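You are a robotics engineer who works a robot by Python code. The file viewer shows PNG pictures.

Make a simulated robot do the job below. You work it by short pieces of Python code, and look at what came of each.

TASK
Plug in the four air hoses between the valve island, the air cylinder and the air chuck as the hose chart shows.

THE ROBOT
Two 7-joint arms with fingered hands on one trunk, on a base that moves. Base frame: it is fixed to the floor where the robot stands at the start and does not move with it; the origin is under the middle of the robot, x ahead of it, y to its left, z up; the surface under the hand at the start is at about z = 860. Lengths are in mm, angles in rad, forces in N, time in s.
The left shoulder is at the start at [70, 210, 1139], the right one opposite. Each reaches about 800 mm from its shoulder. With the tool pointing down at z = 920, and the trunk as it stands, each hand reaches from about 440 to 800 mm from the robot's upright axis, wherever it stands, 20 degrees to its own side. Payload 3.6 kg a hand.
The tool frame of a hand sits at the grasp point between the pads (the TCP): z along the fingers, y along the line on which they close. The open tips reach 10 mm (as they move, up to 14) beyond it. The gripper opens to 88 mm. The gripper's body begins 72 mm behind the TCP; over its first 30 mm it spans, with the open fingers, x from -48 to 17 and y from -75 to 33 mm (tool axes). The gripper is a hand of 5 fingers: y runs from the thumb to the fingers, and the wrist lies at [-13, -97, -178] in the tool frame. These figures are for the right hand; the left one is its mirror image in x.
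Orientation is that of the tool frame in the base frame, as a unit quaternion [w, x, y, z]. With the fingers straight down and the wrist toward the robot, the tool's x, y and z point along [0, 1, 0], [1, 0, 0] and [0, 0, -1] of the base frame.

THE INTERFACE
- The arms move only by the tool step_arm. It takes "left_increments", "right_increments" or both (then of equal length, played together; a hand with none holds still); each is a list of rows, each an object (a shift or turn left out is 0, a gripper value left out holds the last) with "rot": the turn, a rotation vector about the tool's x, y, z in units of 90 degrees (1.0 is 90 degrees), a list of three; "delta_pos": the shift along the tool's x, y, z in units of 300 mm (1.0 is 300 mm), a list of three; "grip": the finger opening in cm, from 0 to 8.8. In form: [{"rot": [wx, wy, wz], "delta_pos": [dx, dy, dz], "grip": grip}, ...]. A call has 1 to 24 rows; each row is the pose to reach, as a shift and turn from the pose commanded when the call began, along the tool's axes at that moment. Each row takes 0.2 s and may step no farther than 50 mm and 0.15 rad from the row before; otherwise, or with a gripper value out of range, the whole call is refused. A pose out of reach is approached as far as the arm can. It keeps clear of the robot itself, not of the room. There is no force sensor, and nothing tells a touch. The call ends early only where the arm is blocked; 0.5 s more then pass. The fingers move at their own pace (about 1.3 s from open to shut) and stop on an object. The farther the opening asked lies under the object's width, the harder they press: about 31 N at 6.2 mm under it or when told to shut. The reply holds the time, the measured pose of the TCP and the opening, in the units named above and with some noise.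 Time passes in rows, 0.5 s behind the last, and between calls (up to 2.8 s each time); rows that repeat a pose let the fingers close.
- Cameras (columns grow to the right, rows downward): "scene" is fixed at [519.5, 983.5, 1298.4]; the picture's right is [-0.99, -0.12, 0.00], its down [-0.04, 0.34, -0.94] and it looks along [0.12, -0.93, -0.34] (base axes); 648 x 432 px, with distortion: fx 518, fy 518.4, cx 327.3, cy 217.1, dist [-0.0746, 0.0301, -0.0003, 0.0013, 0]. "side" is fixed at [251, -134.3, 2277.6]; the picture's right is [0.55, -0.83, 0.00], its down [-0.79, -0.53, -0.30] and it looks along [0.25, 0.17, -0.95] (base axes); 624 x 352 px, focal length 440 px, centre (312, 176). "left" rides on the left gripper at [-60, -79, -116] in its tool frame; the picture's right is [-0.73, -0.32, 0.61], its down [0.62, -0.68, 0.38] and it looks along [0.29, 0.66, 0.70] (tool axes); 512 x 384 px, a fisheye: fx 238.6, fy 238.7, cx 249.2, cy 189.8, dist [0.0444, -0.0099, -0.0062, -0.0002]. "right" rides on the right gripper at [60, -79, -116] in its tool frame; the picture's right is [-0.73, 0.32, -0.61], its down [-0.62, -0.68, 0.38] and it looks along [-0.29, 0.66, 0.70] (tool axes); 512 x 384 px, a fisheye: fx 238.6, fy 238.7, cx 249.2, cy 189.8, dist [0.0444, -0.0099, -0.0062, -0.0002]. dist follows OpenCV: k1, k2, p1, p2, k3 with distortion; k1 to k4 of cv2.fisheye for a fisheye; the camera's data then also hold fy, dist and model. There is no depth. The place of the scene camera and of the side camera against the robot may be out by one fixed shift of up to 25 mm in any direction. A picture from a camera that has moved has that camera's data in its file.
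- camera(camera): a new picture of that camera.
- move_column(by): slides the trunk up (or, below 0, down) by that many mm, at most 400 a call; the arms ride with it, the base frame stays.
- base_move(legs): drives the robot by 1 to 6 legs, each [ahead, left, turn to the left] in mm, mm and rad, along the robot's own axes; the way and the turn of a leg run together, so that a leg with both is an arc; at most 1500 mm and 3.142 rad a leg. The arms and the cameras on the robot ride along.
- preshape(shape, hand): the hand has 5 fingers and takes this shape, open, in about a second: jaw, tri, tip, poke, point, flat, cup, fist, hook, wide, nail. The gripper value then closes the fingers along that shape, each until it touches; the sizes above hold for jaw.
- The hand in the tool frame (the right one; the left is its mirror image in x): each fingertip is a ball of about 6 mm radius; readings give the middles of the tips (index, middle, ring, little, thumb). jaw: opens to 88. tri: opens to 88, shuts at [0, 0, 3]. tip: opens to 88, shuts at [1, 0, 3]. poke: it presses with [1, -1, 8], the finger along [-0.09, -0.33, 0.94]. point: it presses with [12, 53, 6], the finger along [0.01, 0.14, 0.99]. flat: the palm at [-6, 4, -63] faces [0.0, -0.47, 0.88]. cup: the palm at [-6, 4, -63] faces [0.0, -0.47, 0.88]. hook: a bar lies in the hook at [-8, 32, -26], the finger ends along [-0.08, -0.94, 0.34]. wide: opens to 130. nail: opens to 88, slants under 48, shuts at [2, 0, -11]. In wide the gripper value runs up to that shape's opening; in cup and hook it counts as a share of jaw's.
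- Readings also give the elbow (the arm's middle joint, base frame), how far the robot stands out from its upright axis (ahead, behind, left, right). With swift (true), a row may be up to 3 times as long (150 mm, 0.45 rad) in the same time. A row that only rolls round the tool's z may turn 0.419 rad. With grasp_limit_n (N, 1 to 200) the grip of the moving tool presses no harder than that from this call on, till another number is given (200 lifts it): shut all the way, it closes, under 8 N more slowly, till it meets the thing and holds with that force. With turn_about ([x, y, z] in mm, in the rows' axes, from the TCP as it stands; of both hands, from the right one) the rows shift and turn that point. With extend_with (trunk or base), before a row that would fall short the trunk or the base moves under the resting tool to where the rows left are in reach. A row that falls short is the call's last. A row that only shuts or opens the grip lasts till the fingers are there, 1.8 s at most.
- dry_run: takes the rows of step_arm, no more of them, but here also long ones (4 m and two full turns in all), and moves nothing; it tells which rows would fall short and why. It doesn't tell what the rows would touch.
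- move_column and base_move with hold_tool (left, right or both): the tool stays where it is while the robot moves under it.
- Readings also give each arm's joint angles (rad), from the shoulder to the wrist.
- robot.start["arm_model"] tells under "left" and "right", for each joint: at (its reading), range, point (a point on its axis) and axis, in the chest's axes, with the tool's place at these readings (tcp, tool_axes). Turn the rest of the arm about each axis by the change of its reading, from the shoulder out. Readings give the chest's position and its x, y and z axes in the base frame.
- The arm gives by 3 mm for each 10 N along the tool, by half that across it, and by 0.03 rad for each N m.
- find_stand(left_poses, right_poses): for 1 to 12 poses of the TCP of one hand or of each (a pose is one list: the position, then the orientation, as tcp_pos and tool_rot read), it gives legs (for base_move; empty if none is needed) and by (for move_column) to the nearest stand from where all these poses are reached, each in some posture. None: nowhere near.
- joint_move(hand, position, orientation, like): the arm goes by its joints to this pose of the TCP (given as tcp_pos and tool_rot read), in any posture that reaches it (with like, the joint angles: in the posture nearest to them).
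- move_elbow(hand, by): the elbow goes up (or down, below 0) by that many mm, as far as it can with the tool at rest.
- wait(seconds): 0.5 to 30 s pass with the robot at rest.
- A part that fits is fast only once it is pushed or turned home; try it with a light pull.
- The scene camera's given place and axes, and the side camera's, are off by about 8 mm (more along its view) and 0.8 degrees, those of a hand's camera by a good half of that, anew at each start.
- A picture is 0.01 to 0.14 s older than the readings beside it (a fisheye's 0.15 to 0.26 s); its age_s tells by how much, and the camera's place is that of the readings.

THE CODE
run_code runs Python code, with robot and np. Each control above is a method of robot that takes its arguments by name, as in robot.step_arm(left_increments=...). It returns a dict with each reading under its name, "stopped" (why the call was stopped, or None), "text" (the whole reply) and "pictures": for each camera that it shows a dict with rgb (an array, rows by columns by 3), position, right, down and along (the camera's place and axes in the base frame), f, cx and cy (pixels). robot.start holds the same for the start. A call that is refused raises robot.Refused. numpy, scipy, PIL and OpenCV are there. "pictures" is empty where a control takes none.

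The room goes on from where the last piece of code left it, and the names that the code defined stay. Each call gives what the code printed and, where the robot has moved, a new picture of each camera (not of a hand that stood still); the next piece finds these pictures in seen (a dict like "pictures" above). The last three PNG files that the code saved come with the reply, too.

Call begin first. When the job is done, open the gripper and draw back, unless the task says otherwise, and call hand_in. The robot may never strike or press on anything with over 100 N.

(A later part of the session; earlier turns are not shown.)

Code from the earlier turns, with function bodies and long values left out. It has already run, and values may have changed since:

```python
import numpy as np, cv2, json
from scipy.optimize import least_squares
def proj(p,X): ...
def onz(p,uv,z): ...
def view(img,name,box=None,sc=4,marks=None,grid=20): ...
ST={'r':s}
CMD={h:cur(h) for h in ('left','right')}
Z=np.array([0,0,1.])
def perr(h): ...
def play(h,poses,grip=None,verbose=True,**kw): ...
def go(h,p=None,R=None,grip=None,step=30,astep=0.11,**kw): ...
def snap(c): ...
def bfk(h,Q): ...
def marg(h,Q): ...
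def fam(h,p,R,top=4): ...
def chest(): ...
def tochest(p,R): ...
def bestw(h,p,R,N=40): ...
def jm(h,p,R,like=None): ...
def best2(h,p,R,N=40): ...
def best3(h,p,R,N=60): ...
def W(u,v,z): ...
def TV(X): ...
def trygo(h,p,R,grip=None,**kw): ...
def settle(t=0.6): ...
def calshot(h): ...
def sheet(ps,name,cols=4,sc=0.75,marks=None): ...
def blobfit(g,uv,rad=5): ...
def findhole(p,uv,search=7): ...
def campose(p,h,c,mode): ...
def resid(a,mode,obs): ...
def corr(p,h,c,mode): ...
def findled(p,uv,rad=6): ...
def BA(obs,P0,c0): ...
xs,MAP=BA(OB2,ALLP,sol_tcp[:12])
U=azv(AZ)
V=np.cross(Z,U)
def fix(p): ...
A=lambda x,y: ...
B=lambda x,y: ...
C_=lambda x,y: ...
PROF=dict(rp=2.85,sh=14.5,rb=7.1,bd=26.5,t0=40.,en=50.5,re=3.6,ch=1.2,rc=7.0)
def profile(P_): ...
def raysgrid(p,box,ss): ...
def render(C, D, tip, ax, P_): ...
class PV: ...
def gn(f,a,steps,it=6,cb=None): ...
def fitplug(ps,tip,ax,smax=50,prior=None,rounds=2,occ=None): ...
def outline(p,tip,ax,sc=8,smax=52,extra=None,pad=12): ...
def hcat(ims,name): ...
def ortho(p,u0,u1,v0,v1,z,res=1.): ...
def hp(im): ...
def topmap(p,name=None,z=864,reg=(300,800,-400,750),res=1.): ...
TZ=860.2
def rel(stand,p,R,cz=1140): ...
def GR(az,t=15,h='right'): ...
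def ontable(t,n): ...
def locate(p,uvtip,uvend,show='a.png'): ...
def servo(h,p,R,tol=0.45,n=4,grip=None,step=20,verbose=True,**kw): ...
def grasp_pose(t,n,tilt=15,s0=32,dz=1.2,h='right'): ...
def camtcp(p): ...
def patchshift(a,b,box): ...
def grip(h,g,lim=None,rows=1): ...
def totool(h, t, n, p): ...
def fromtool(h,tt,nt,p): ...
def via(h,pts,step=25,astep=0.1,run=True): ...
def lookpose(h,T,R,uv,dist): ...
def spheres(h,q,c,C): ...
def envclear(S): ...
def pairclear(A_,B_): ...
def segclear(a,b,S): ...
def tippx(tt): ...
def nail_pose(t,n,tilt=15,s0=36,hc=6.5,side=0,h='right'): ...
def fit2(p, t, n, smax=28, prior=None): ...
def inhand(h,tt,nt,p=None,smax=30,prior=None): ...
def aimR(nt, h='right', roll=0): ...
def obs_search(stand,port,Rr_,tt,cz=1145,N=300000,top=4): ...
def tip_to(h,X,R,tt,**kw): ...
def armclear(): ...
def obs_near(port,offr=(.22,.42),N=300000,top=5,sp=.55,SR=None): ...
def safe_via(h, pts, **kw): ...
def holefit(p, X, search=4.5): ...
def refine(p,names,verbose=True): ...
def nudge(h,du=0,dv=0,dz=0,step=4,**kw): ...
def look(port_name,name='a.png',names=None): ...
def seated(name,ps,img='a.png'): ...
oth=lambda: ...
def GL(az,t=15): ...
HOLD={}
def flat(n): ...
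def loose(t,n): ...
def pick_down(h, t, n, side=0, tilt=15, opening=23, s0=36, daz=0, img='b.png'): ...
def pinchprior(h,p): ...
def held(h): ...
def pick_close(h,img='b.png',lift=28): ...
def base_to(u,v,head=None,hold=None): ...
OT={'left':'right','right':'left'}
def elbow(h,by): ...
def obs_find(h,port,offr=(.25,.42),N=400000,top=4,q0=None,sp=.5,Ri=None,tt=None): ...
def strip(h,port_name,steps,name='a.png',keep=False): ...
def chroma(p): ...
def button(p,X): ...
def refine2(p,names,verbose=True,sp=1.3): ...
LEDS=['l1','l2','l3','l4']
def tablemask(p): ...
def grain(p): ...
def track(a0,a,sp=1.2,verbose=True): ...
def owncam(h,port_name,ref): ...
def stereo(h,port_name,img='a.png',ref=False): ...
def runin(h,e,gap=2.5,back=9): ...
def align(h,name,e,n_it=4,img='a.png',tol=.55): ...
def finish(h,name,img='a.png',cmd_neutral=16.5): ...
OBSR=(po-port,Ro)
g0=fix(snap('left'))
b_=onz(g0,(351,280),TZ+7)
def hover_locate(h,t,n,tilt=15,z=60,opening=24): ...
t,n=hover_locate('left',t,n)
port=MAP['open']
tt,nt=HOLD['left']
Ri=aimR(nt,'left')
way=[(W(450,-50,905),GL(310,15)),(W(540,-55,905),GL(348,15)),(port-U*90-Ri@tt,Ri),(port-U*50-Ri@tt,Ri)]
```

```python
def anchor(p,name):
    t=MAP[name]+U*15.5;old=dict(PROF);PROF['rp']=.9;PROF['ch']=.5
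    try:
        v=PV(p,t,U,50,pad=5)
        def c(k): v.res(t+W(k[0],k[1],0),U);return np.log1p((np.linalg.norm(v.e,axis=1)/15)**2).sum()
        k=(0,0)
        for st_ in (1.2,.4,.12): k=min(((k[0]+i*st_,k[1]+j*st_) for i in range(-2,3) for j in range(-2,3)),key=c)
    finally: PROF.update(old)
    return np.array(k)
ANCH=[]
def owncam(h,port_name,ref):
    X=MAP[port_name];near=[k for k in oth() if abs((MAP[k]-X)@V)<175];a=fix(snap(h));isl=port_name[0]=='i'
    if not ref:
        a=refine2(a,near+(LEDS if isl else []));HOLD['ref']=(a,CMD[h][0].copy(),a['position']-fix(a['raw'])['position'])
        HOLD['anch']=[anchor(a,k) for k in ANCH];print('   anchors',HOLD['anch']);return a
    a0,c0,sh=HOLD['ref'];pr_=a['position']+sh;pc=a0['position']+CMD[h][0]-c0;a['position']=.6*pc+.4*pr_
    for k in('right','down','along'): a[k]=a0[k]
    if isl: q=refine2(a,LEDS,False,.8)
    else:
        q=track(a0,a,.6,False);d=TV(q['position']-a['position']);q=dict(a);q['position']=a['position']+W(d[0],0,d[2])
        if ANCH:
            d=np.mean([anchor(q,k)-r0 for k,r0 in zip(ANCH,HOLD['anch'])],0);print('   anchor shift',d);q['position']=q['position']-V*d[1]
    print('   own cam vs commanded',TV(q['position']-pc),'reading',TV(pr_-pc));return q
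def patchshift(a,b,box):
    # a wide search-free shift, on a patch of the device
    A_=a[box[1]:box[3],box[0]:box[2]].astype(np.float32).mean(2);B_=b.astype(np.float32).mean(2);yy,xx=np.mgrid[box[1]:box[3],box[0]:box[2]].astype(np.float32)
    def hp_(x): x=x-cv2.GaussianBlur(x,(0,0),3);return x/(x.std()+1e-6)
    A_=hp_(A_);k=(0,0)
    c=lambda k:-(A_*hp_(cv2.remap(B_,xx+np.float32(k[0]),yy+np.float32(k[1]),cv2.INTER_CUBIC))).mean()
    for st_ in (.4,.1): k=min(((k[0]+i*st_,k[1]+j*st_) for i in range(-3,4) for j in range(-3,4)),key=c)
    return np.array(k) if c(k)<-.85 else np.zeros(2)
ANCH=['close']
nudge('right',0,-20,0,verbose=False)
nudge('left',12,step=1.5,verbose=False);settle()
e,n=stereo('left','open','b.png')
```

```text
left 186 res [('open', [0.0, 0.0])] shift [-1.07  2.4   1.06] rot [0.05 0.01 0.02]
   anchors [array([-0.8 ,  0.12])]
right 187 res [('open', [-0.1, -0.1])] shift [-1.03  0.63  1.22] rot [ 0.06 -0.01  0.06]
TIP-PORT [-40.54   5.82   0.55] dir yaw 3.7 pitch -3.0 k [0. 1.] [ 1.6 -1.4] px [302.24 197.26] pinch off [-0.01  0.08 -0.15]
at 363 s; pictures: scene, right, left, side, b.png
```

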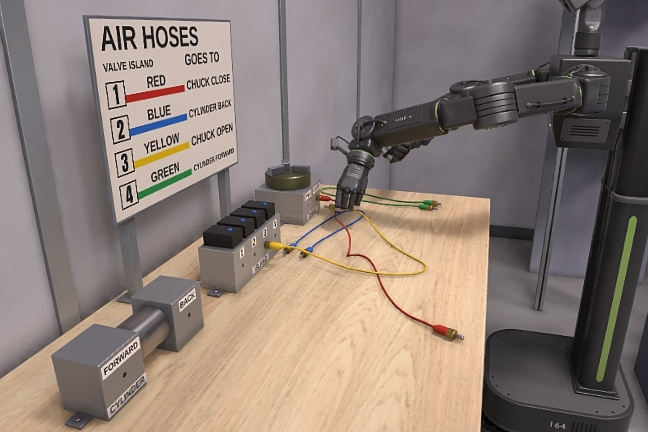

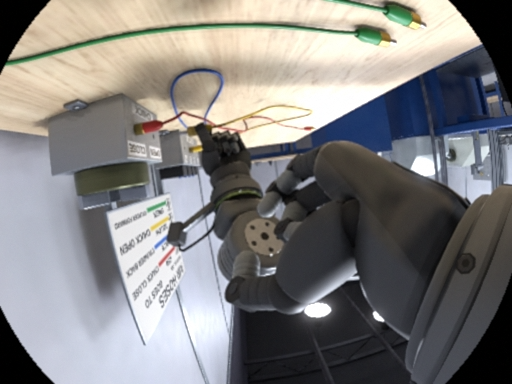

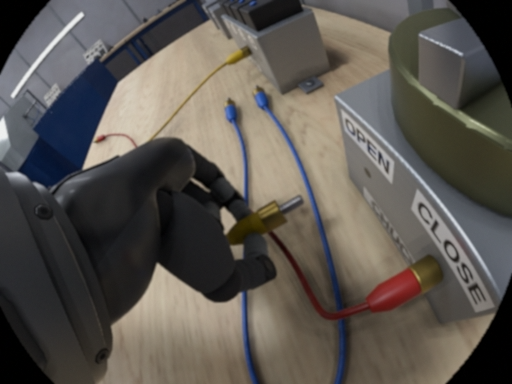

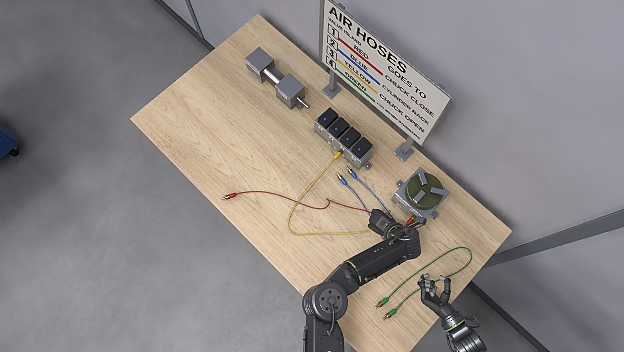

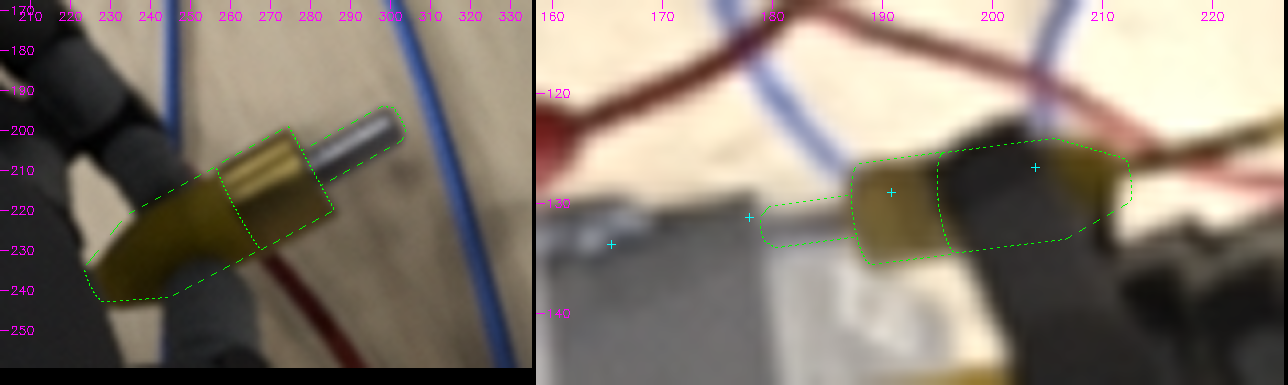

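```python
runin('left',e,36);settle();e,n=stereo('left','open',None)
e=align('left','open',e,img='c.png')
```

```text
left 188 res [('open', [0.0, 0.0])] shift [-1.72  1.45  0.37] rot [0.03 0.03 0.03]
   anchors [array([-0.64,  0.12])]
right 189 res [('open', [-0.1, -0.1])] shift [-1.03  0.62  1.17] rot [ 0.06 -0.01  0.06]
TIP-PORT [-36.05  -0.83   0.29] dir yaw 2.9 pitch -1.6 k [ 1. -1.] [ 1.2 -1. ] px [302.75 198.04] pinch off [-0.02  0.2  -0.26]
   anchor shift [0.52 0.  ]
   own cam vs commanded [ 0.34 -0.38  0.09] reading [-1.05 -0.96 -0.3 ]
   watcher shift [0.1 0. ]
TIP-PORT [-3.89  2.14 -3.57] dir yaw 4.9 pitch -5.1 k [ 2. -2.] [4.4 0.4] px [302.15 198.15] pinch off [ 0.19 -1.02  1.14]
   anchor shift [ 0.76 -0.28]
   own cam vs commanded [ 0.6  -0.02  0.6 ] reading [-0.64 -0.76  1.31]
   watcher shift [0.1 0. ]
TIP-PORT [-2.15 -1.85  3.99] dir yaw 2.4 pitch -1.1 k [-1.  1.] [-1.6  1.8] px [301.94 198.15] pinch off [ 0.02 -0.14  0.54]
   anchor shift [0.76 0.44]
   own cam vs commanded [ 0.15 -0.76  0.82] reading [-1.44 -0.79  0.51]
   watcher shift [0. 0.]
TIP-PORT [-2.51 -0.87  0.39] dir yaw 2.3 pitch -1.5 k [1. 0.] [0.2 0. ] px [302.18 198.08] pinch off [ 0.   -0.03  0.13]
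   anchor shift [0.64 0.04]
   own cam vs commanded [-0.21 -0.62  0.68] reading [-1.29 -1.46  0.32]
   watcher shift [0.1 0. ]
TIP-PORT [-2.54  1.79 -2.73] dir yaw 3.7 pitch -3.8 k [1. 0.] [3.2 1.2] px [302.12 198.16] pinch off [ 0.13 -0.83  1.21]
at 379 s; pictures: scene, left, side, c.png
```

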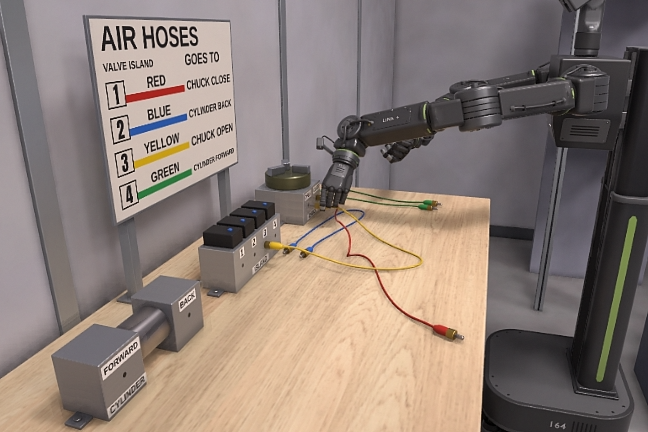

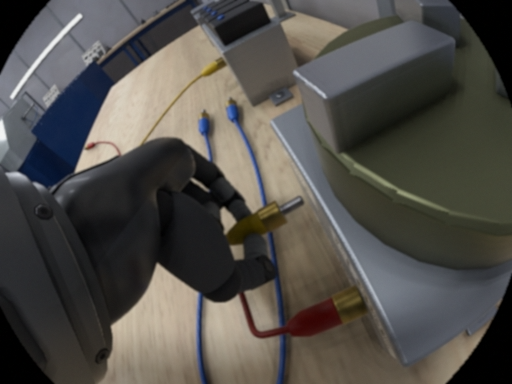

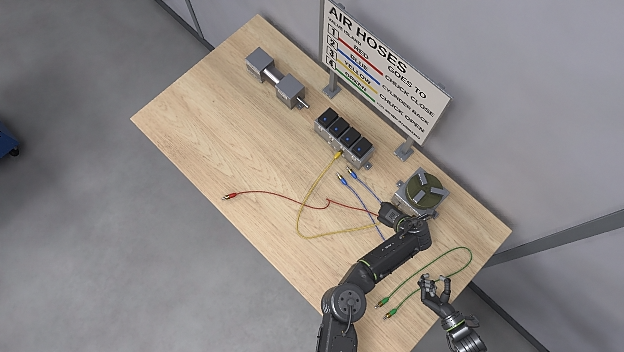

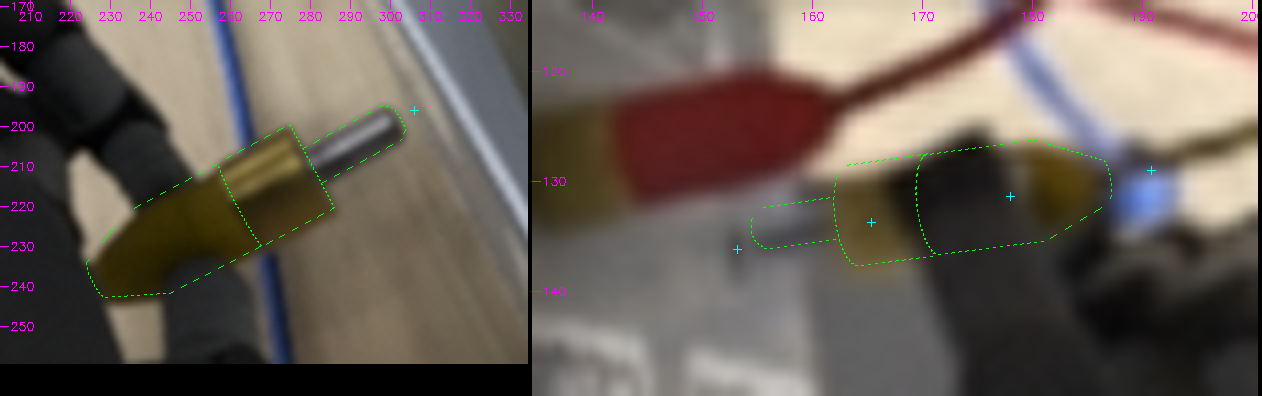

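```python
from scipy.ndimage import map_coordinates as mc
def collar_off(b,t,n,s_rng=(15.5,20.5)):
    c=t-n*18;r=(c-b['position'])/np.linalg.norm(c-b['position']);e=np.cross(r,n);e/=np.linalg.norm(e)
    if e[2]<0:e=-e
    ws=np.arange(-18,18.01,.25);ss=np.arange(s_rng[0],s_rng[1],.5)
    X=t-ss[:,None,None]*n+ws[None,:,None]*e;uv=proj(b,X.reshape(-1,3));im=b['rgb'].astype(np.float32)
    pr=np.stack([mc(im[...,i],[uv[:,1],uv[:,0]],order=3).reshape(len(ss),-1).mean(0) for i in range(3)],1)
    y=(pr[:,1]-pr[:,2])/(pr[:,1]+pr[:,2]+10);box=np.convolve(y,np.ones(52)/52,'same');box[np.abs(ws)>7]=-1;w0=ws[np.argmax(box)]
    ed=[]
    for sg in (-1,1):
        wi=w0+sg*7
        for _ in range(3):
            f=lambda w:np.array([np.interp(w,ws,pr[:,i]) for i in range(3)])
            ci,co=f(wi-sg*2.8),f(wi+sg*2.8);Wt=np.array([[.2,.2,.2],[1,0,-1],[0,1,-1]]);dv=Wt@(ci-co)
            g=wi+np.arange(-2.8,2.81,.1);al=np.array([(Wt@(f(w)-co))@dv/(dv@dv) for w in g]);wi=g[0]+(al if sg>0 else 1-al).clip(0,1).mean()*5.6
        ed.append(wi)
    return (ed[0]+ed[1])/2,ed[1]-ed[0],e
def stereo(h,port_name,img='a.png',ref=False):
    o=OT[h];tt,nt=HOLD[h];X=MAP[port_name];near=[k for k in oth() if abs((MAP[k]-X)@V)<175]
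    a=owncam(h,port_name,ref);b=fix(snap(o))
    if ref:
        b0=HOLD['refb']
        for k in('position','right','down','along'): b[k]=b0[k]
        uv=proj(b0,X+Z*27)[0].astype(int);sh=patchshift(b0['rgb'],b['rgb'],(max(uv[0]-9,0),max(uv[1]-9,0),uv[0]+9,uv[1]+9))
        b['cx']=b0['cx']+sh[0];b['cy']=b0['cy']+sh[1]
    else:
        b=refine2(b,near);uv=holefit(b,X,2.5)
        if uv is not None: d=(uv[0]-proj(b,X)[0])*.5;b['cx']+=d[0];b['cy']+=d[1]
        HOLD['refb']=b
    pr=pinchprior(h,a);t,n=fromtool(h,tt,nt,a);t,n=fit2(a,t,n,36,pr)
    e=t-n*51;dt=(t-a['position'])/np.linalg.norm(t-a['position']);de=(e-a['position'])/np.linalg.norm(e-a['position'])
    off,wd,ev=collar_off(b,t,n);sg=.35+.5*abs(wd-14)
    A_=np.array([[.65*(dt@ev)/sg,.35*(de@ev)/sg],[.3/.9,.7/.9],[1/2.2,-1/2.2]]);k=np.linalg.lstsq(A_,[off/sg,0,0],rcond=None)[0]
    t=t+dt*k[0];n=t-(e+de*k[1]);n/=np.linalg.norm(n);tt,nt=totool(h,t,n,a);HOLD[h]=(tt,nt)
    print('TIP-PORT',TV(t-X),'yaw %.1f pitch %.1f'%(np.degrees(np.arcsin(n@V)),np.degrees(np.arcsin(n[2]))),'collar off %.1f width %.1f'%(off,wd),'px',proj(a,t)[0],'depth %.1f'%np.linalg.norm(t-a['position']))
    if img: hcat([outline(a,t,n,4,pad=22,extra=proj(a,[X])),outline(b,t,n,11,pad=15,extra=proj(b,[X,X-U*20,X-U*40,X-U*60,X-U*80]))],img)
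    return TV(t-X),n
e,n=stereo('left','open',None,ref=True)
e=align('left','open',e,2,img='a.png')
```

```text
anchor shift [0.64 0.16]
   own cam vs commanded [-0.18 -0.74  0.69] reading [-1.29 -1.46  0.32]
TIP-PORT [-2.59  0.04 -0.25] yaw 2.4 pitch -1.9 collar off -0.0 width 14.2 px [302.12 198.19] depth 139.7
   anchor shift [ 1.04 -0.36]
   own cam vs commanded [ 1.27 -0.01  0.66] reading [-0.05 -0.94  1.09]
TIP-PORT [-2.54  0.98 -0.41] yaw 2.7 pitch -2.3 collar off -0.3 width 14.1 px [302.11 198.17] depth 140.1
   anchor shift [0.76 0.28]
   own cam vs commanded [ 0.6  -0.94  0.58] reading [-1.1  -1.65  0.07]
TIP-PORT [-2.86 -0.15  0.49] yaw 3.1 pitch -1.7 collar off -0.2 width 14.5 px [301.36 196.7 ] depth 140.1
at 385 s; pictures: scene, side, a.png
```

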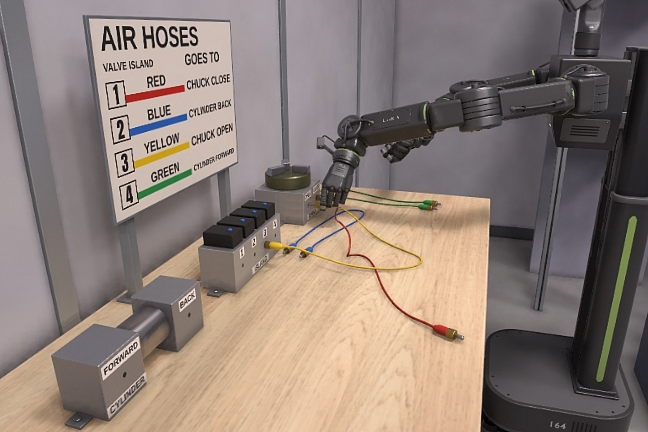

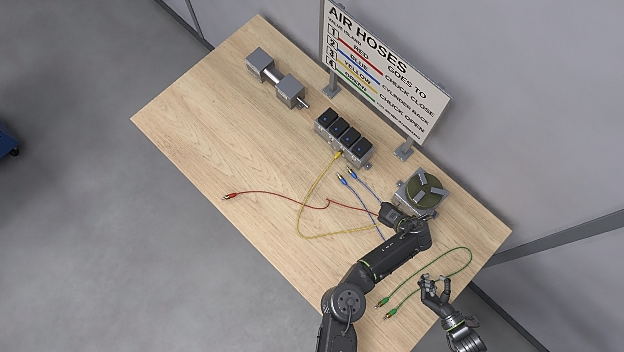

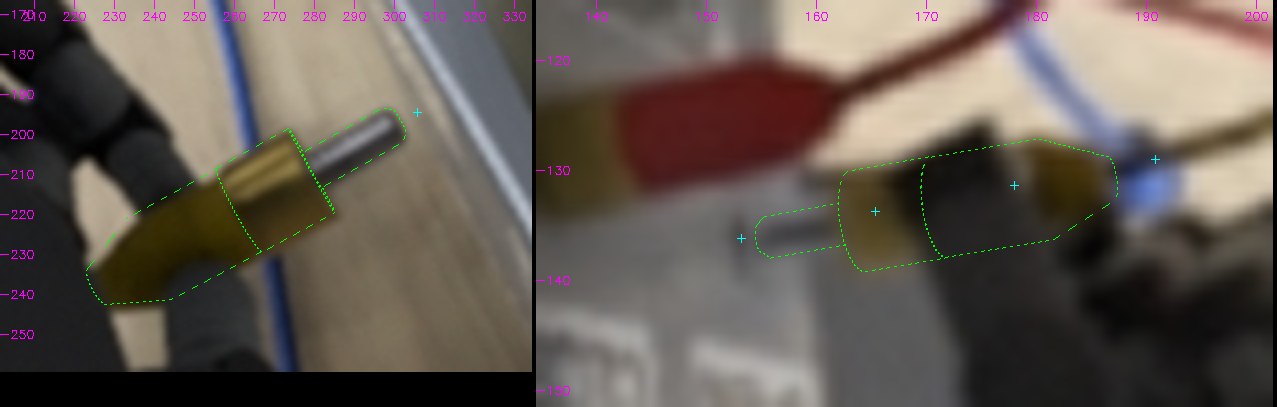

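```python
P3=CMD['left'][0]-U*(e[0]+3)
strip('left','open',[4.5,2,2],'b.png')
```

```text
cmd U 1.6 lag -1.3 err [-1.21  0.71  0.58] open 7.9
cmd U 3.6 lag -1.5 err [-2.14  1.52  0.38] open 7.4
cmd U 5.6 lag -3.3 err [-4.16  1.62 -0.12] open 6.7
at 388 s; pictures: scene, left, side, b.png
```

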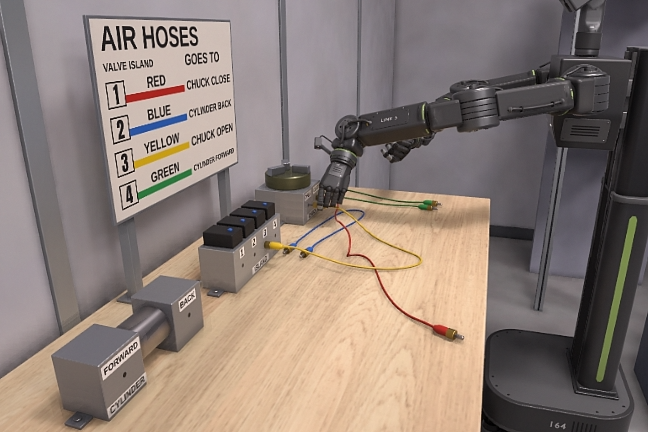

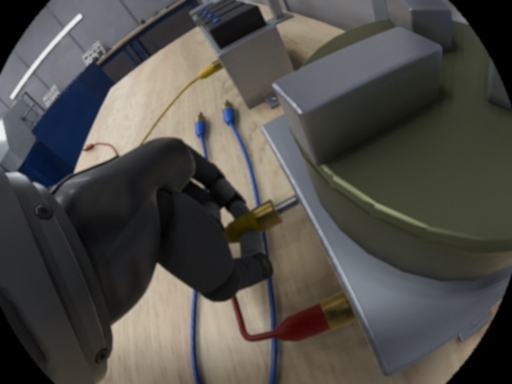

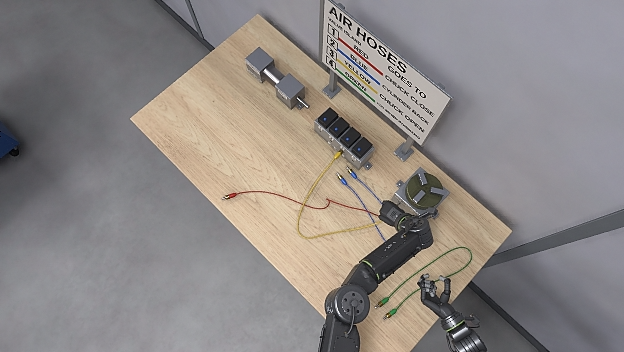

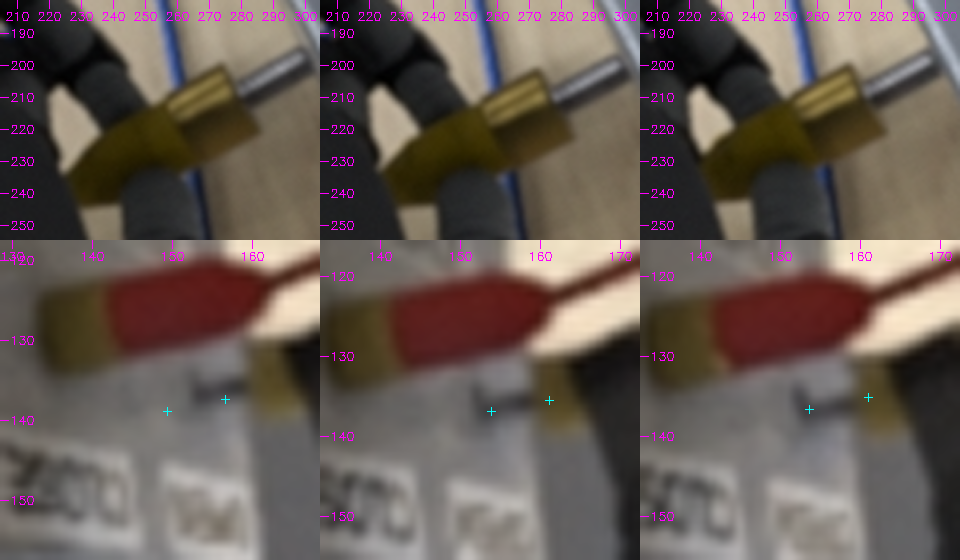

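```python
LOG=[]
def tries(h,name,e,nmax=8,img='a.png'):
    global P3
    pat=[(0,0),(0,0),(0,-.8),(-.8,0),(.8,0),(0,.8),(-.8,-.8),(.8,-.8),(.8,.8),(-.8,.8)];j=0
    for i in range(nmax):
        tg=np.r_[0,pat[j]];runin(h,e-tg,1.6,8);settle(.5);e,n=stereo(h,name,None,ref=True)
        if np.hypot(*(e-tg)[1:])>.75: continue
        P3=CMD[h][0]-U*(e[0]+3);c0=CMD[h][0].copy();e0=e
        nudge(h,4.2-e[0],step=1,verbose=False);e1,n=stereo(h,name,img,ref=True);LOG.append((h,name,e0.round(2),e1.round(2)))
        if e1[0]>2.3: print('IN after',i+1);return True
        print('  miss');go(h,c0-U*2,step=2,verbose=False);e=e0-np.array([2,0,0]);j+=1
    return False
nudge('left',-9,step=1.5,verbose=False);settle();e,n=stereo('left','open',None,ref=True)
ok=tries('left','open',e,6,'c.png')
```

```text
anchor shift [0.76 0.28]
   own cam vs commanded [ 0.79 -0.67  0.64] reading [ 0.42 -0.98  0.21]
TIP-PORT [-3.84  3.84  1.71] yaw 8.8 pitch -0.7 collar off -1.7 width 15.1 px [297.34 191.61] depth 141.2
   anchor shift [ 0.36 -0.12]
   own cam vs commanded [-0.14 -0.19  1.32] reading [-0.26 -0.77  0.2 ]
TIP-PORT [-2.95  0.96 -1.03] yaw 10.0 pitch -4.7 collar off -0.6 width 14.8 px [297.14 192.83] depth 142.9
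   anchor shift [0.76 0.16]
   own cam vs commanded [ 0.23 -0.24  0.66] reading [-0.03 -0.21  0.74]
TIP-PORT [-1.27  0.11 -0.91] yaw 10.3 pitch -5.1 collar off -0.5 width 14.5 px [297.09 192.88] depth 143.2
   anchor shift [ 0.64 -0.12]
   own cam vs commanded [-0.23 -0.26  0.2 ] reading [-0.83 -0.96  0.63]
TIP-PORT [-2.6  -3.34 -1.21] yaw 4.7 pitch -6.4 collar off 0.2 width 14.7 px [298.77 198.03] depth 141.9
   anchor shift [ 0.52 -0.4 ]
   own cam vs commanded [0.55 0.44 1.05] reading [-0.02  0.1   0.72]
TIP-PORT [0.06 0.92 4.02] yaw 4.3 pitch -0.6 collar off -2.6 width 17.2 px [298.61 194.34] depth 139.4
   anchor shift [0.64 0.  ]
   own cam vs commanded [ 0.06 -0.28  0.68] reading [-0.98 -0.71 -0.14]
TIP-PORT [-2.3  -0.64 -2.03] yaw 4.7 pitch -3.0 collar off -1.3 width 14.1 px [298.93 195.85] depth 140.9
   anchor shift [ 0.76 -0.36]
   own cam vs commanded [0.73 0.16 1.11] reading [-1.08 -0.5   1.21]
TIP-PORT [-0.83  0.74  0.06] yaw 5.4 pitch -3.9 collar off -1.0 width 14.5 px [299.03 195.72] depth 141.3
   anchor shift [ 0.52 -0.24]
   own cam vs commanded [-1.51  0.56  0.45] reading [-3.01  0.79  0.9 ]
TIP-PORT [ 1.82 -0.15  1.51] yaw 3.3 pitch -0.9 collar off -0.7 width 15.0 px [298.79 195.63] depth 138.9
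  miss
at 409 s; pictures: scene, left, side, c.png
```

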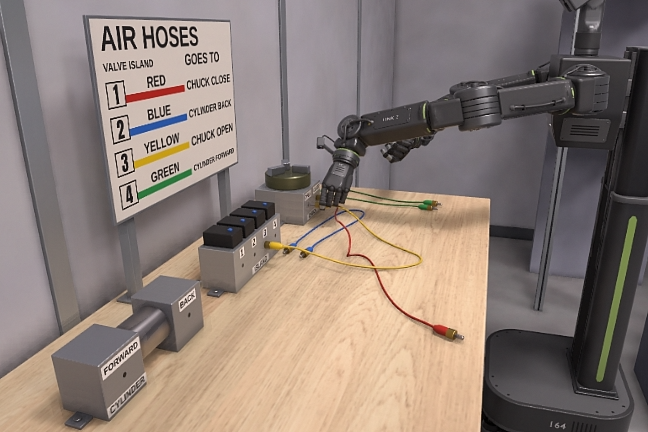

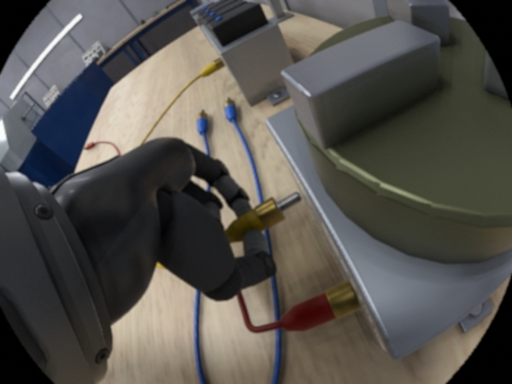

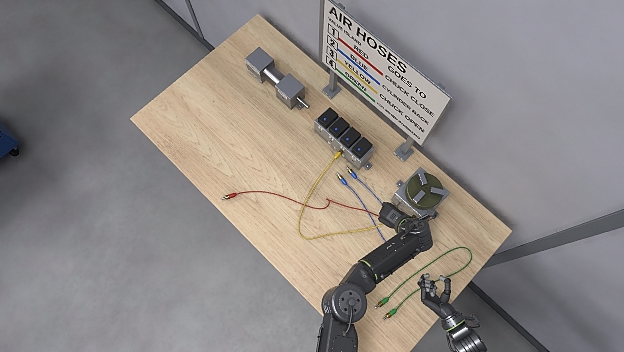

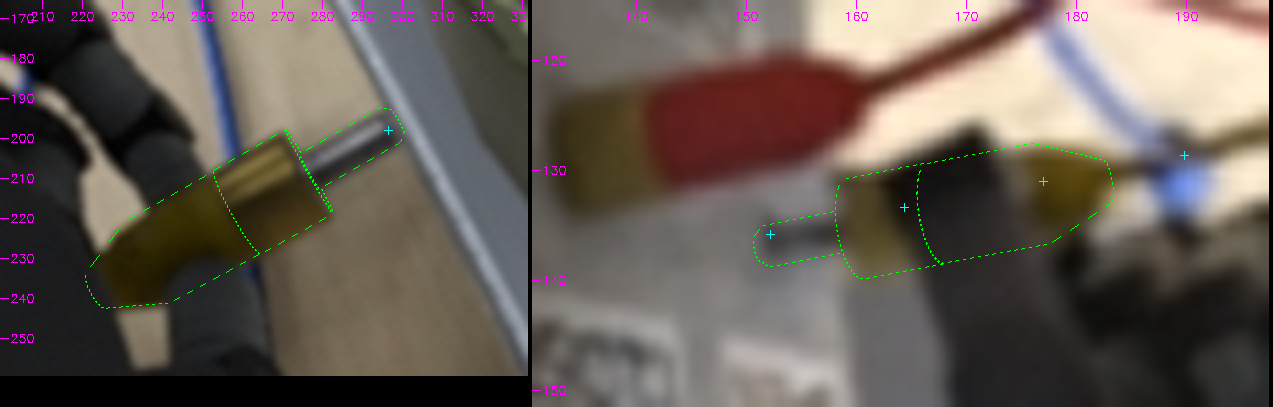

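```python
grip('left',0,22,2)
nudge('left',-45,step=5,verbose=False);nudge('left',12,step=1.5,verbose=False);settle()
e,n=stereo('left','open',None)
for i in range(2):
    runin('left',e,4.5,9);settle(.5);e,n=stereo('left','open','a.png',ref=True)
armclear()
```

```text
grip None 6.3 [[-2.6, 7.4, -11.3], [7.0, -2.0, -49.7], [-3.8, -10.8, -12.0]] err [-1.07  0.82  1.63]
left 226 res [('open', [0.0, 0.0])] shift [-1.64  1.54  0.49] rot [0.03 0.02 0.03]
   anchors [array([-0.8,  0. ])]
right 227 res [('open', [-0.1, -0.1])] shift [-1.85  1.    1.57] rot [ 0.08 -0.01  0.1 ]
TIP-PORT [-37.04   1.31   1.82] yaw 6.3 pitch -0.8 collar off -1.4 width 13.9 px [297.24 192.67] depth 140.7
   anchor shift [0.8  0.16]
   own cam vs commanded [ 0.92  0.08 -0.06] reading [ 0.27  0.59 -0.67]
TIP-PORT [-3.17 -3.53 -1.56] yaw 1.0 pitch -3.9 collar off 0.1 width 14.4 px [300.92 198.14] depth 140.0
   anchor shift [0.8  0.28]
   own cam vs commanded [ 1.29 -0.37 -0.2 ] reading [ 0.15 -0.23 -0.98]
TIP-PORT [-3.25  2.05  2.97] yaw 4.6 pitch 0.3 collar off -1.9 width 16.1 px [299.25 191.59] depth 138.8
clear env L 12 R 92 pair 43
at 422 s; pictures: scene, side, a.png
```

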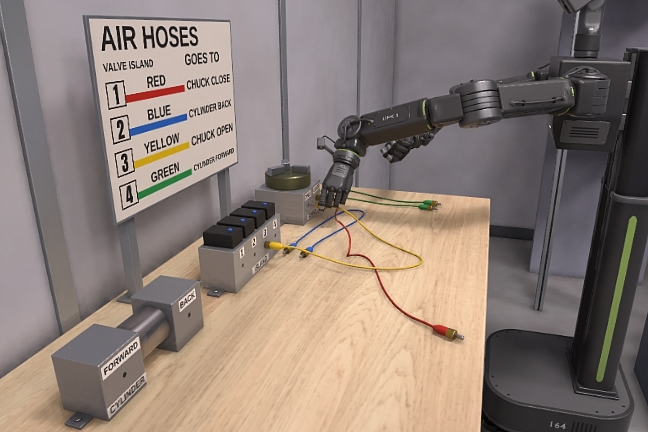

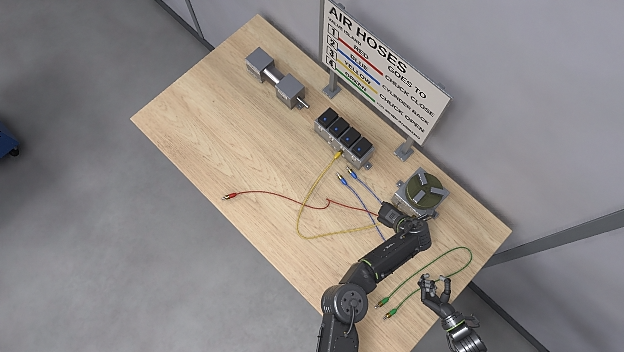

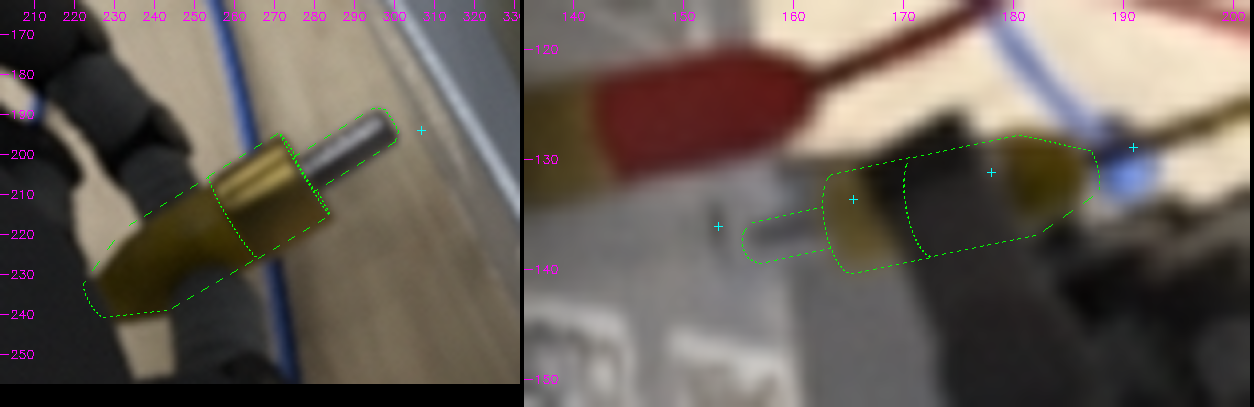

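```python
def tiplog(h,n=5,dt=.5):
    ref=None;out=[]
    for i in range(n):
        settle(dt);p=fix(snap(h));tt,nt=HOLD[h];t,nn=fromtool(h,tt,nt,p);t,nn=fit2(p,t,nn,36,pinchprior(h,p));HOLD[h]=totool(h,t,nn,p)
        ft=np.array(ST['r'][h+'_fingertips'])[[0,4]]
        print('  t',ST['r']['clock'],'tip px',proj(p,t)[0],'pinch px',proj(p,t-nn*36)[0],'open',ST['r'][h+'_opening'],ft.ravel())
nudge('left',-5,step=2,verbose=False)
tiplog('left',6)
grip('left',0,8,2);tiplog('left',6)
```

```text
t 423.4 tip px [300.04 193.85] pinch px [246.16 223.92] open 5.9 [ -4.6   6.9 -10.2  -4.4 -10.7 -11.2]
  t 423.9 tip px [300.03 193.84] pinch px [246.16 223.9 ] open 5.9 [ -4.6   6.9 -10.2  -4.4 -10.7 -11.2]
  t 424.4 tip px [300.02 193.82] pinch px [246.15 223.89] open 5.9 [ -4.6   6.9 -10.2  -4.4 -10.7 -11.2]
  t 424.9 tip px [300.01 193.81] pinch px [246.14 223.87] open 5.9 [ -4.6   6.9 -10.2  -4.4 -10.7 -11.2]
  t 425.5 tip px [300.   193.79] pinch px [246.13 223.86] open 5.9 [ -4.6   6.9 -10.2  -4.4 -10.7 -11.2]
  t 426.0 tip px [300.   193.78] pinch px [246.12 223.84] open 5.9 [ -4.6   6.9 -10.2  -4.4 -10.7 -11.2]
grip None 5.4 [[-2.8, 8.1, -10.0], [7.0, -2.0, -49.7], [-3.7, -11.9, -9.9]] err [-1.58  0.75  1.49]
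  t 427.4 tip px [299.04 194.89] pinch px [245.89 225.74] open 6.5 [ -2.8   8.1 -10.   -2.6 -12.5 -12.3]
  t 427.9 tip px [297.99 194.16] pinch px [245.3  226.15] open 6.5 [ -2.8   8.1 -10.   -3.3 -13.3 -10.8]
  t 428.4 tip px [298.15 194.33] pinch px [245.35 226.05] open 6.5 [ -2.8   8.1 -10.   -3.3 -13.3 -10.8]
  t 428.9 tip px [298.14 194.32] pinch px [245.34 226.04] open 6.5 [ -2.8   8.1 -10.   -3.3 -13.3 -10.8]
  t 429.4 tip px [298.13 194.3 ] pinch px [245.33 226.02] open 6.5 [ -2.8   8.1 -10.   -3.3 -13.3 -10.8]
  t 429.9 tip px [298.13 194.3 ] pinch px [245.34 225.99] open 6.5 [ -2.8   8.1 -10.   -3.3 -13.3 -10.8]
at 430 s; pictures: scene, left, side
```

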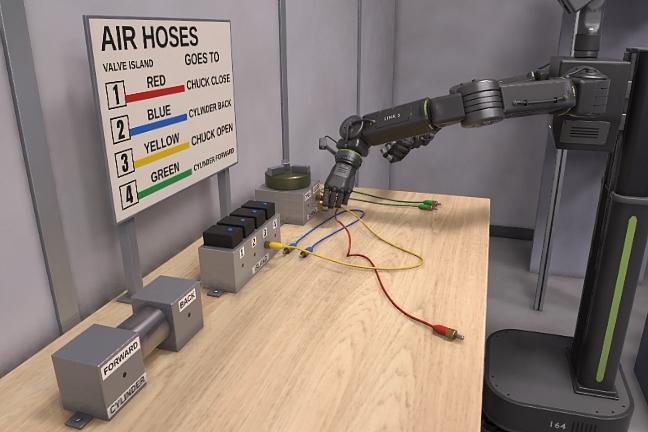

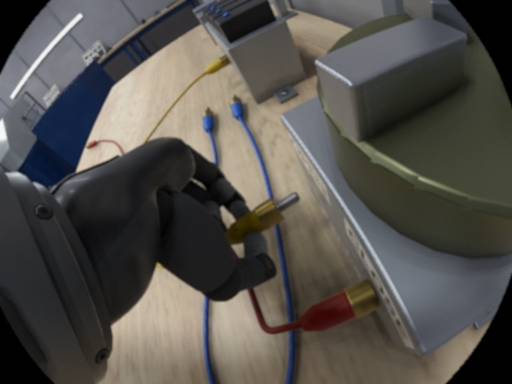

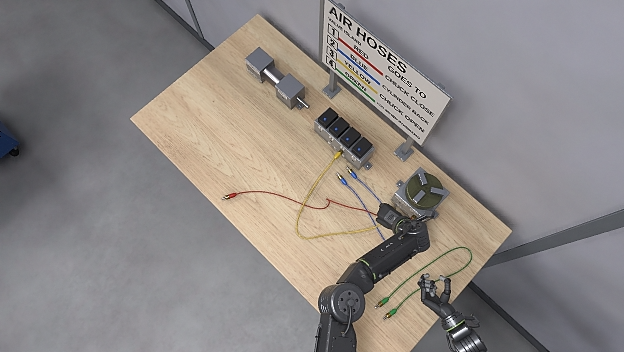

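```python
def pin_off(b,t,n,s_rng=(2.5,9)):
    c=t-n*6;r=(c-b['position'])/np.linalg.norm(c-b['position']);e=np.cross(r,n);e/=np.linalg.norm(e)
    if e[2]<0:e=-e
    ws=np.arange(-8,8.01,.2);ss=np.arange(*s_rng,.5);X=t-ss[:,None,None]*n+ws[None,:,None]*e;uv=proj(b,X.reshape(-1,3))
    g=mc(b['rgb'].astype(np.float32).mean(2),[uv[:,1],uv[:,0]],order=3).reshape(len(ss),-1).mean(0)
    f=lambda x:x[2]+x[3]*ws-x[1]*np.exp(-.5*((ws-x[0])/x[4])**2)-g
    w0=ws[np.argmin(np.where(abs(ws)<4.5,g,999))];r=least_squares(f,[w0,20,g.max(),0,2],bounds=([-6,0,0,-5,1.2],[6,200,300,5,3.2]))
    return r.x[0],r.x[1]/r.x[2],np.sqrt((r.fun**2).mean())/max(r.x[1],1)
def stereo(h,port_name,img='a.png',ref=False,verbose=True):
    o=OT[h];tt,nt=HOLD[h];X=MAP[port_name];near=[k for k in oth() if abs((MAP[k]-X)@V)<175]
    import io,contextlib
    with contextlib.redirect_stdout(io.StringIO() if ref else __import__('sys').stdout): a=owncam(h,port_name,ref)
    b=fix(snap(o))
    if ref:
        b0=HOLD['refb']
        for k in('position','right','down','along'): b[k]=b0[k]
        uv=proj(b0,X+Z*27)[0].astype(int);sh=patchshift(b0['rgb'],b['rgb'],(max(uv[0]-9,0),max(uv[1]-9,0),uv[0]+9,uv[1]+9))
        b['cx']=b0['cx']+sh[0];b['cy']=b0['cy']+sh[1]
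    else:
        b=refine2(b,near);uv=holefit(b,X,2.5)
        if uv is not None: d=(uv[0]-proj(b,X)[0])*.5;b['cx']+=d[0];b['cy']+=d[1]
        HOLD['refb']=b
    pr=pinchprior(h,a);t,n=fromtool(h,tt,nt,a);t,n=fit2(a,t,n,36,pr)
    e=t-n*51;dt=(t-a['position'])/np.linalg.norm(t-a['position']);de=(e-a['position'])/np.linalg.norm(e-a['position'])
    off,wd,ev=collar_off(b,t,n);sg=.35+.7*abs(wd-14);po_,con,q=pin_off(b,t,n)
    sp=.35+5*q if (con>.1 and q<.16 and (t-X)@U<1) else 50
    A_=np.array([[.65*(dt@ev)/sg,.35*(de@ev)/sg],[.89*(dt@ev)/sp,.11*(de@ev)/sp],[.3/1.1,.7/1.1],[1/2.5,-1/2.5]]);k=np.linalg.lstsq(A_,[off/sg,(po_+PINB)/sp,0,0],rcond=None)[0]
    t=t+dt*k[0];n=t-(e+de*k[1]);n/=np.linalg.norm(n);tt,nt=totool(h,t,n,a);HOLD[h]=(tt,nt)
    print('TIP',TV(t-X),'yaw %.1f pitch %.1f'%(np.degrees(np.arcsin(n@V)),np.degrees(np.arcsin(n[2]))),'collar %.1f w %.1f pin %.1f (%.2f %.2f)'%(off,wd,po_,con,q),'px',proj(a,t)[0].round(1),'d %.1f'%np.linalg.norm(t-a['position']))
    if img: hcat([outline(a,t,n,4,pad=22,extra=proj(a,[X])),outline(b,t,n,11,pad=15,extra=proj(b,[X,X-U*20,X-U*40,X-U*60,X-U*80]))],img)
    return TV(t-X),n
PINB=.5
def creep(h,name,nmax=12,img='a.png',tg=(0,0),e=None):
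    # small corrected steps; advance only while on the axis
    global P3
    if e is None: e,n=stereo(h,name,None,ref=True)
    for i in range(nmax):
        lat=e[1:]-tg;on=np.hypot(*lat)<.65
        if on and e[0]>-2.6:
            P3=CMD[h][0]-U*(e[0]+3);nudge(h,5.5-e[0],-lat[0]*.5,-lat[1]*.5,step=1,verbose=False);e1,n=stereo(h,name,img,ref=True);LOG.append((h,name,e.round(2),e1.round(2)))
            print('IN' if e1[0]>2.6 else 'MISS');return e1[0]>2.6
        du=np.clip(-1.8-e[0],-2,2.5 if not on else 4)*(1 if np.hypot(*lat)<2.5 or e[0]<-6 or e[0]>-1.8 else 0)
        nudge(h,du,-lat[0]*.8,-lat[1]*.8,step=1.2,verbose=False);settle(.5);e,n=stereo(h,name,img,ref=True)
    return None
grip('left',0,10,2)
ok=creep('left','open',img='b.png')
```

```text
grip None 6.6 [[-2.8, 8.1, -10.0], [7.2, -1.7, -46.0], [-3.0, -12.2, -12.4]] err [-1.58  0.75  1.49]
TIP [-10.    -1.8    3.62] yaw -2.1 pitch 2.3 collar -1.1 w 13.9 pin 6.0 (0.24 0.13) px [299.9 197.4] d 136.1
TIP [-7.82  3.77 -3.46] yaw 4.0 pitch -4.5 collar -2.0 w 14.2 pin -4.8 (0.35 0.12) px [298.7 195.5] d 142.2
TIP [-5.17  1.9  -0.24] yaw 6.6 pitch -6.0 collar -1.1 w 14.8 pin -0.3 (0.21 0.18) px [298.2 195.4] d 142.6
TIP [-3.33 -0.07  1.  ] yaw 5.7 pitch -4.4 collar -1.0 w 15.0 pin -0.1 (0.38 0.06) px [298.3 195.4] d 141.0
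TIP [-1.94 -0.32 -0.02] yaw 5.6 pitch -4.5 collar -0.7 w 14.7 pin 0.5 (0.46 0.08) px [298.1 195.5] d 141.1
TIP [ 1.73 -0.8  -0.01] yaw 3.5 pitch -3.0 collar -0.1 w 14.0 pin 0.5 (0.47 0.07) px [296.7 198.6] d 139.8
MISS
at 439 s; pictures: scene, left, side, b.png
```

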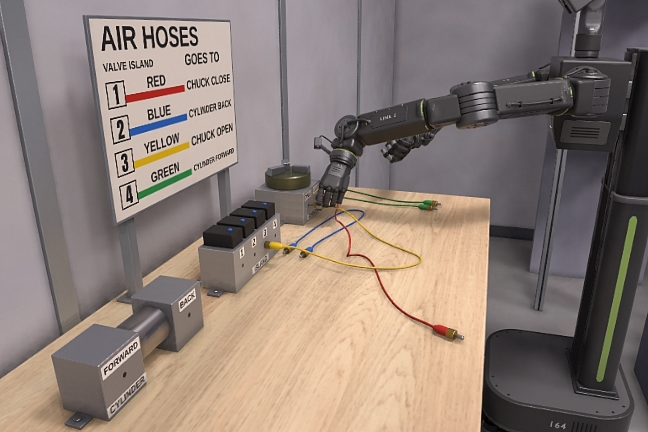

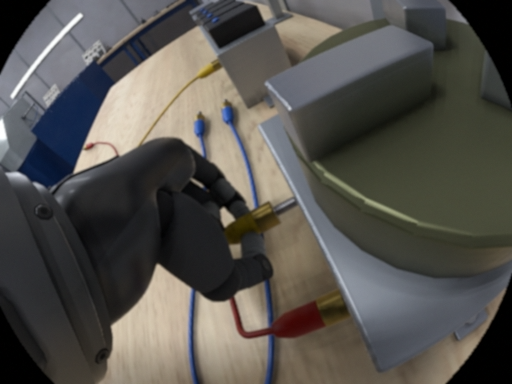

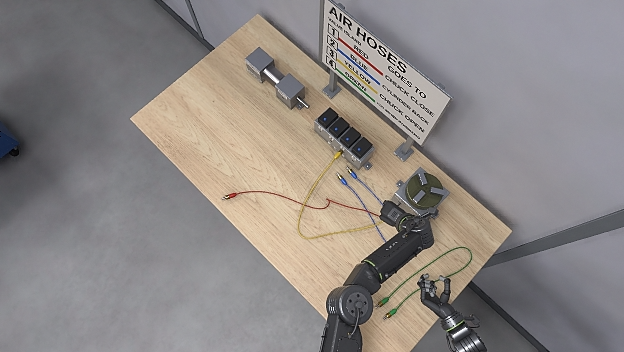

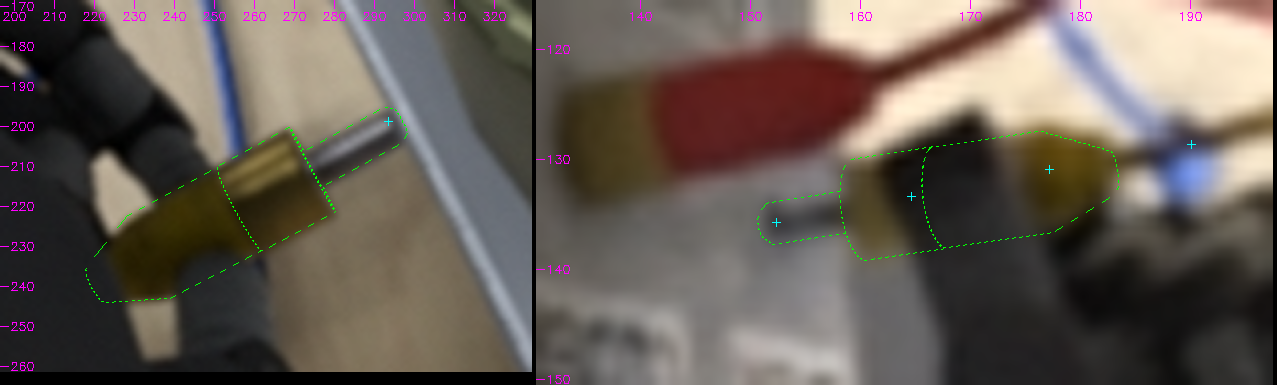

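```python
def wiggle(h,rad=2.,turns=1,du=0.,n=8):
    p0,R=CMD[h];N=n*turns
    pa=[(p0+W(du*k/N,rad*np.cos(2*np.pi*k/n),rad*np.sin(2*np.pi*k/n)),R) for k in range(N+1)]+[(p0+U*du,R)]
    play(h,pa,None,False)
wiggle('left',2.,1,-1.)
e,n=stereo('left','open','c.png',ref=True);print((CMD['left'][0]-P3)@U-3,TV(perr('left')[0]))
```

```text
TIP [ 1.76  0.43 -1.05] yaw 4.0 pitch -4.3 collar 0.1 w 14.6 pin 1.2 (0.44 0.13) px [296.2 199.1] d 140.2
4.499999999999977 [-2.31  2.51  1.22]
at 441 s; pictures: scene, side, c.png
```

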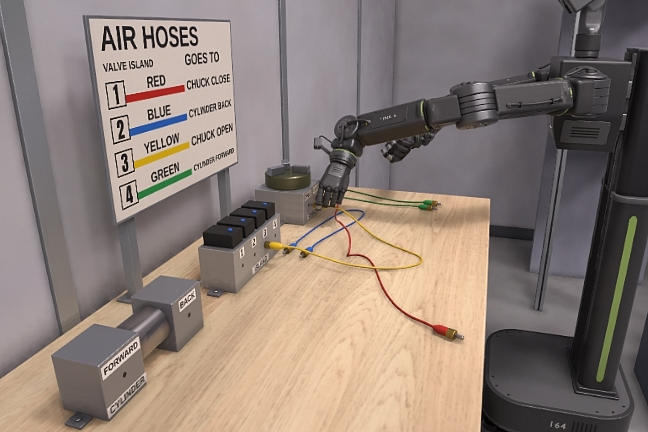

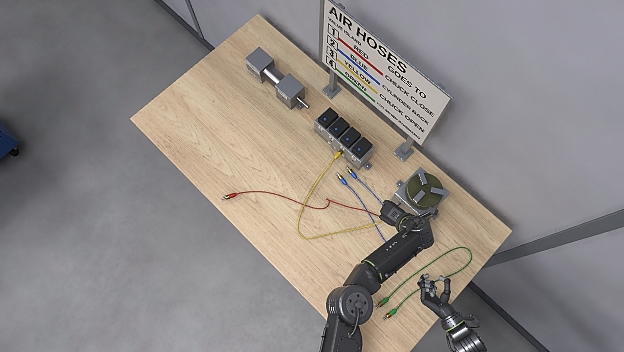

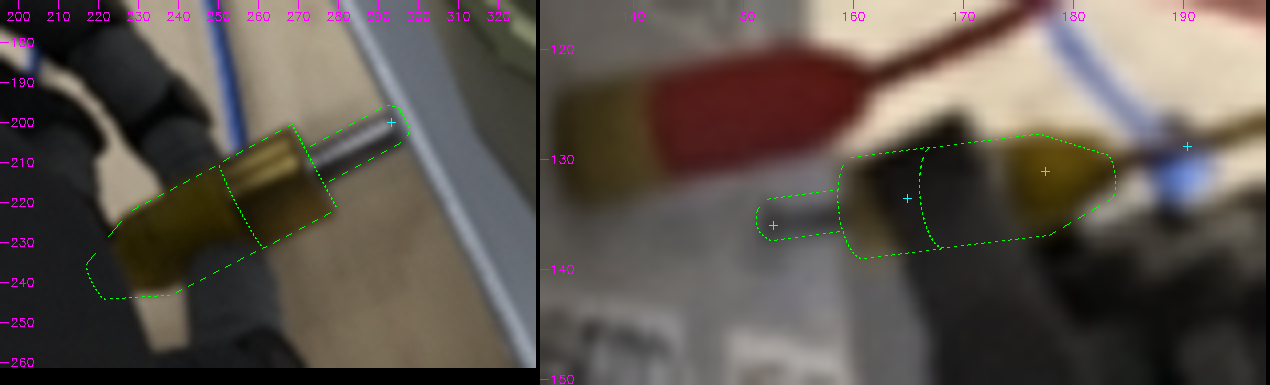

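```python
nudge('left',-14,step=2,verbose=False);settle()
b=fix(snap('right'));b0=HOLD['refb']
for k in('position','right','down','along','cx','cy'): b[k]=b0[k]
for bb in (b0,b):
    print('red collar off',collar_off(bb,MAP['close']+U*15.5,U,(18,24))[:2],'hole',holefit(bb,port,3),proj(bb,port))
uv=proj(b,port)[0]
im=b0['rgb'];lo=np.clip((im.astype(float)-60)*2.6,0,255).astype(np.uint8)
im2=np.clip((b['rgb'].astype(float)-60)*2.6,0,255).astype(np.uint8)
a0=HOLD['ref'][0];ua=proj(a0,port)[0]
th=np.linspace(0,6.28,9)[:-1];ring=port+5.5*(np.cos(th)[:,None]*V+np.sin(th)[:,None]*Z)
hcat([view(lo,None,(uv[0]-16,uv[1]-16,uv[0]+16,uv[1]+16),16,proj(b0,ring),5),view(im2,None,(uv[0]-16,uv[1]-16,uv[0]+16,uv[1]+16),16,proj(b,ring),5),view(np.clip((a0['rgb'].astype(float)-40)*2.6,0,255).astype(np.uint8),None,(ua[0]-16,ua[1]-16,ua[0]+16,ua[1]+16),16,proj(a0,ring),5)],'a.png')
```

```text
red collar off (np.float64(-0.366529973244754), np.float64(14.19806302876962)) hole (array([153.  , 136.06]), np.float64(0.04759866366563355), np.float64(0.4630544581732641)) [[153.1  136.06]]
red collar off (np.float64(-0.20928599806470638), np.float64(14.12848849488762)) hole (array([153.  , 135.96]), np.float64(0.08378263112557827), np.float64(0.49638604564920763)) [[153.1  136.06]]
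at 444 s; pictures: scene, left, side, a.png
```

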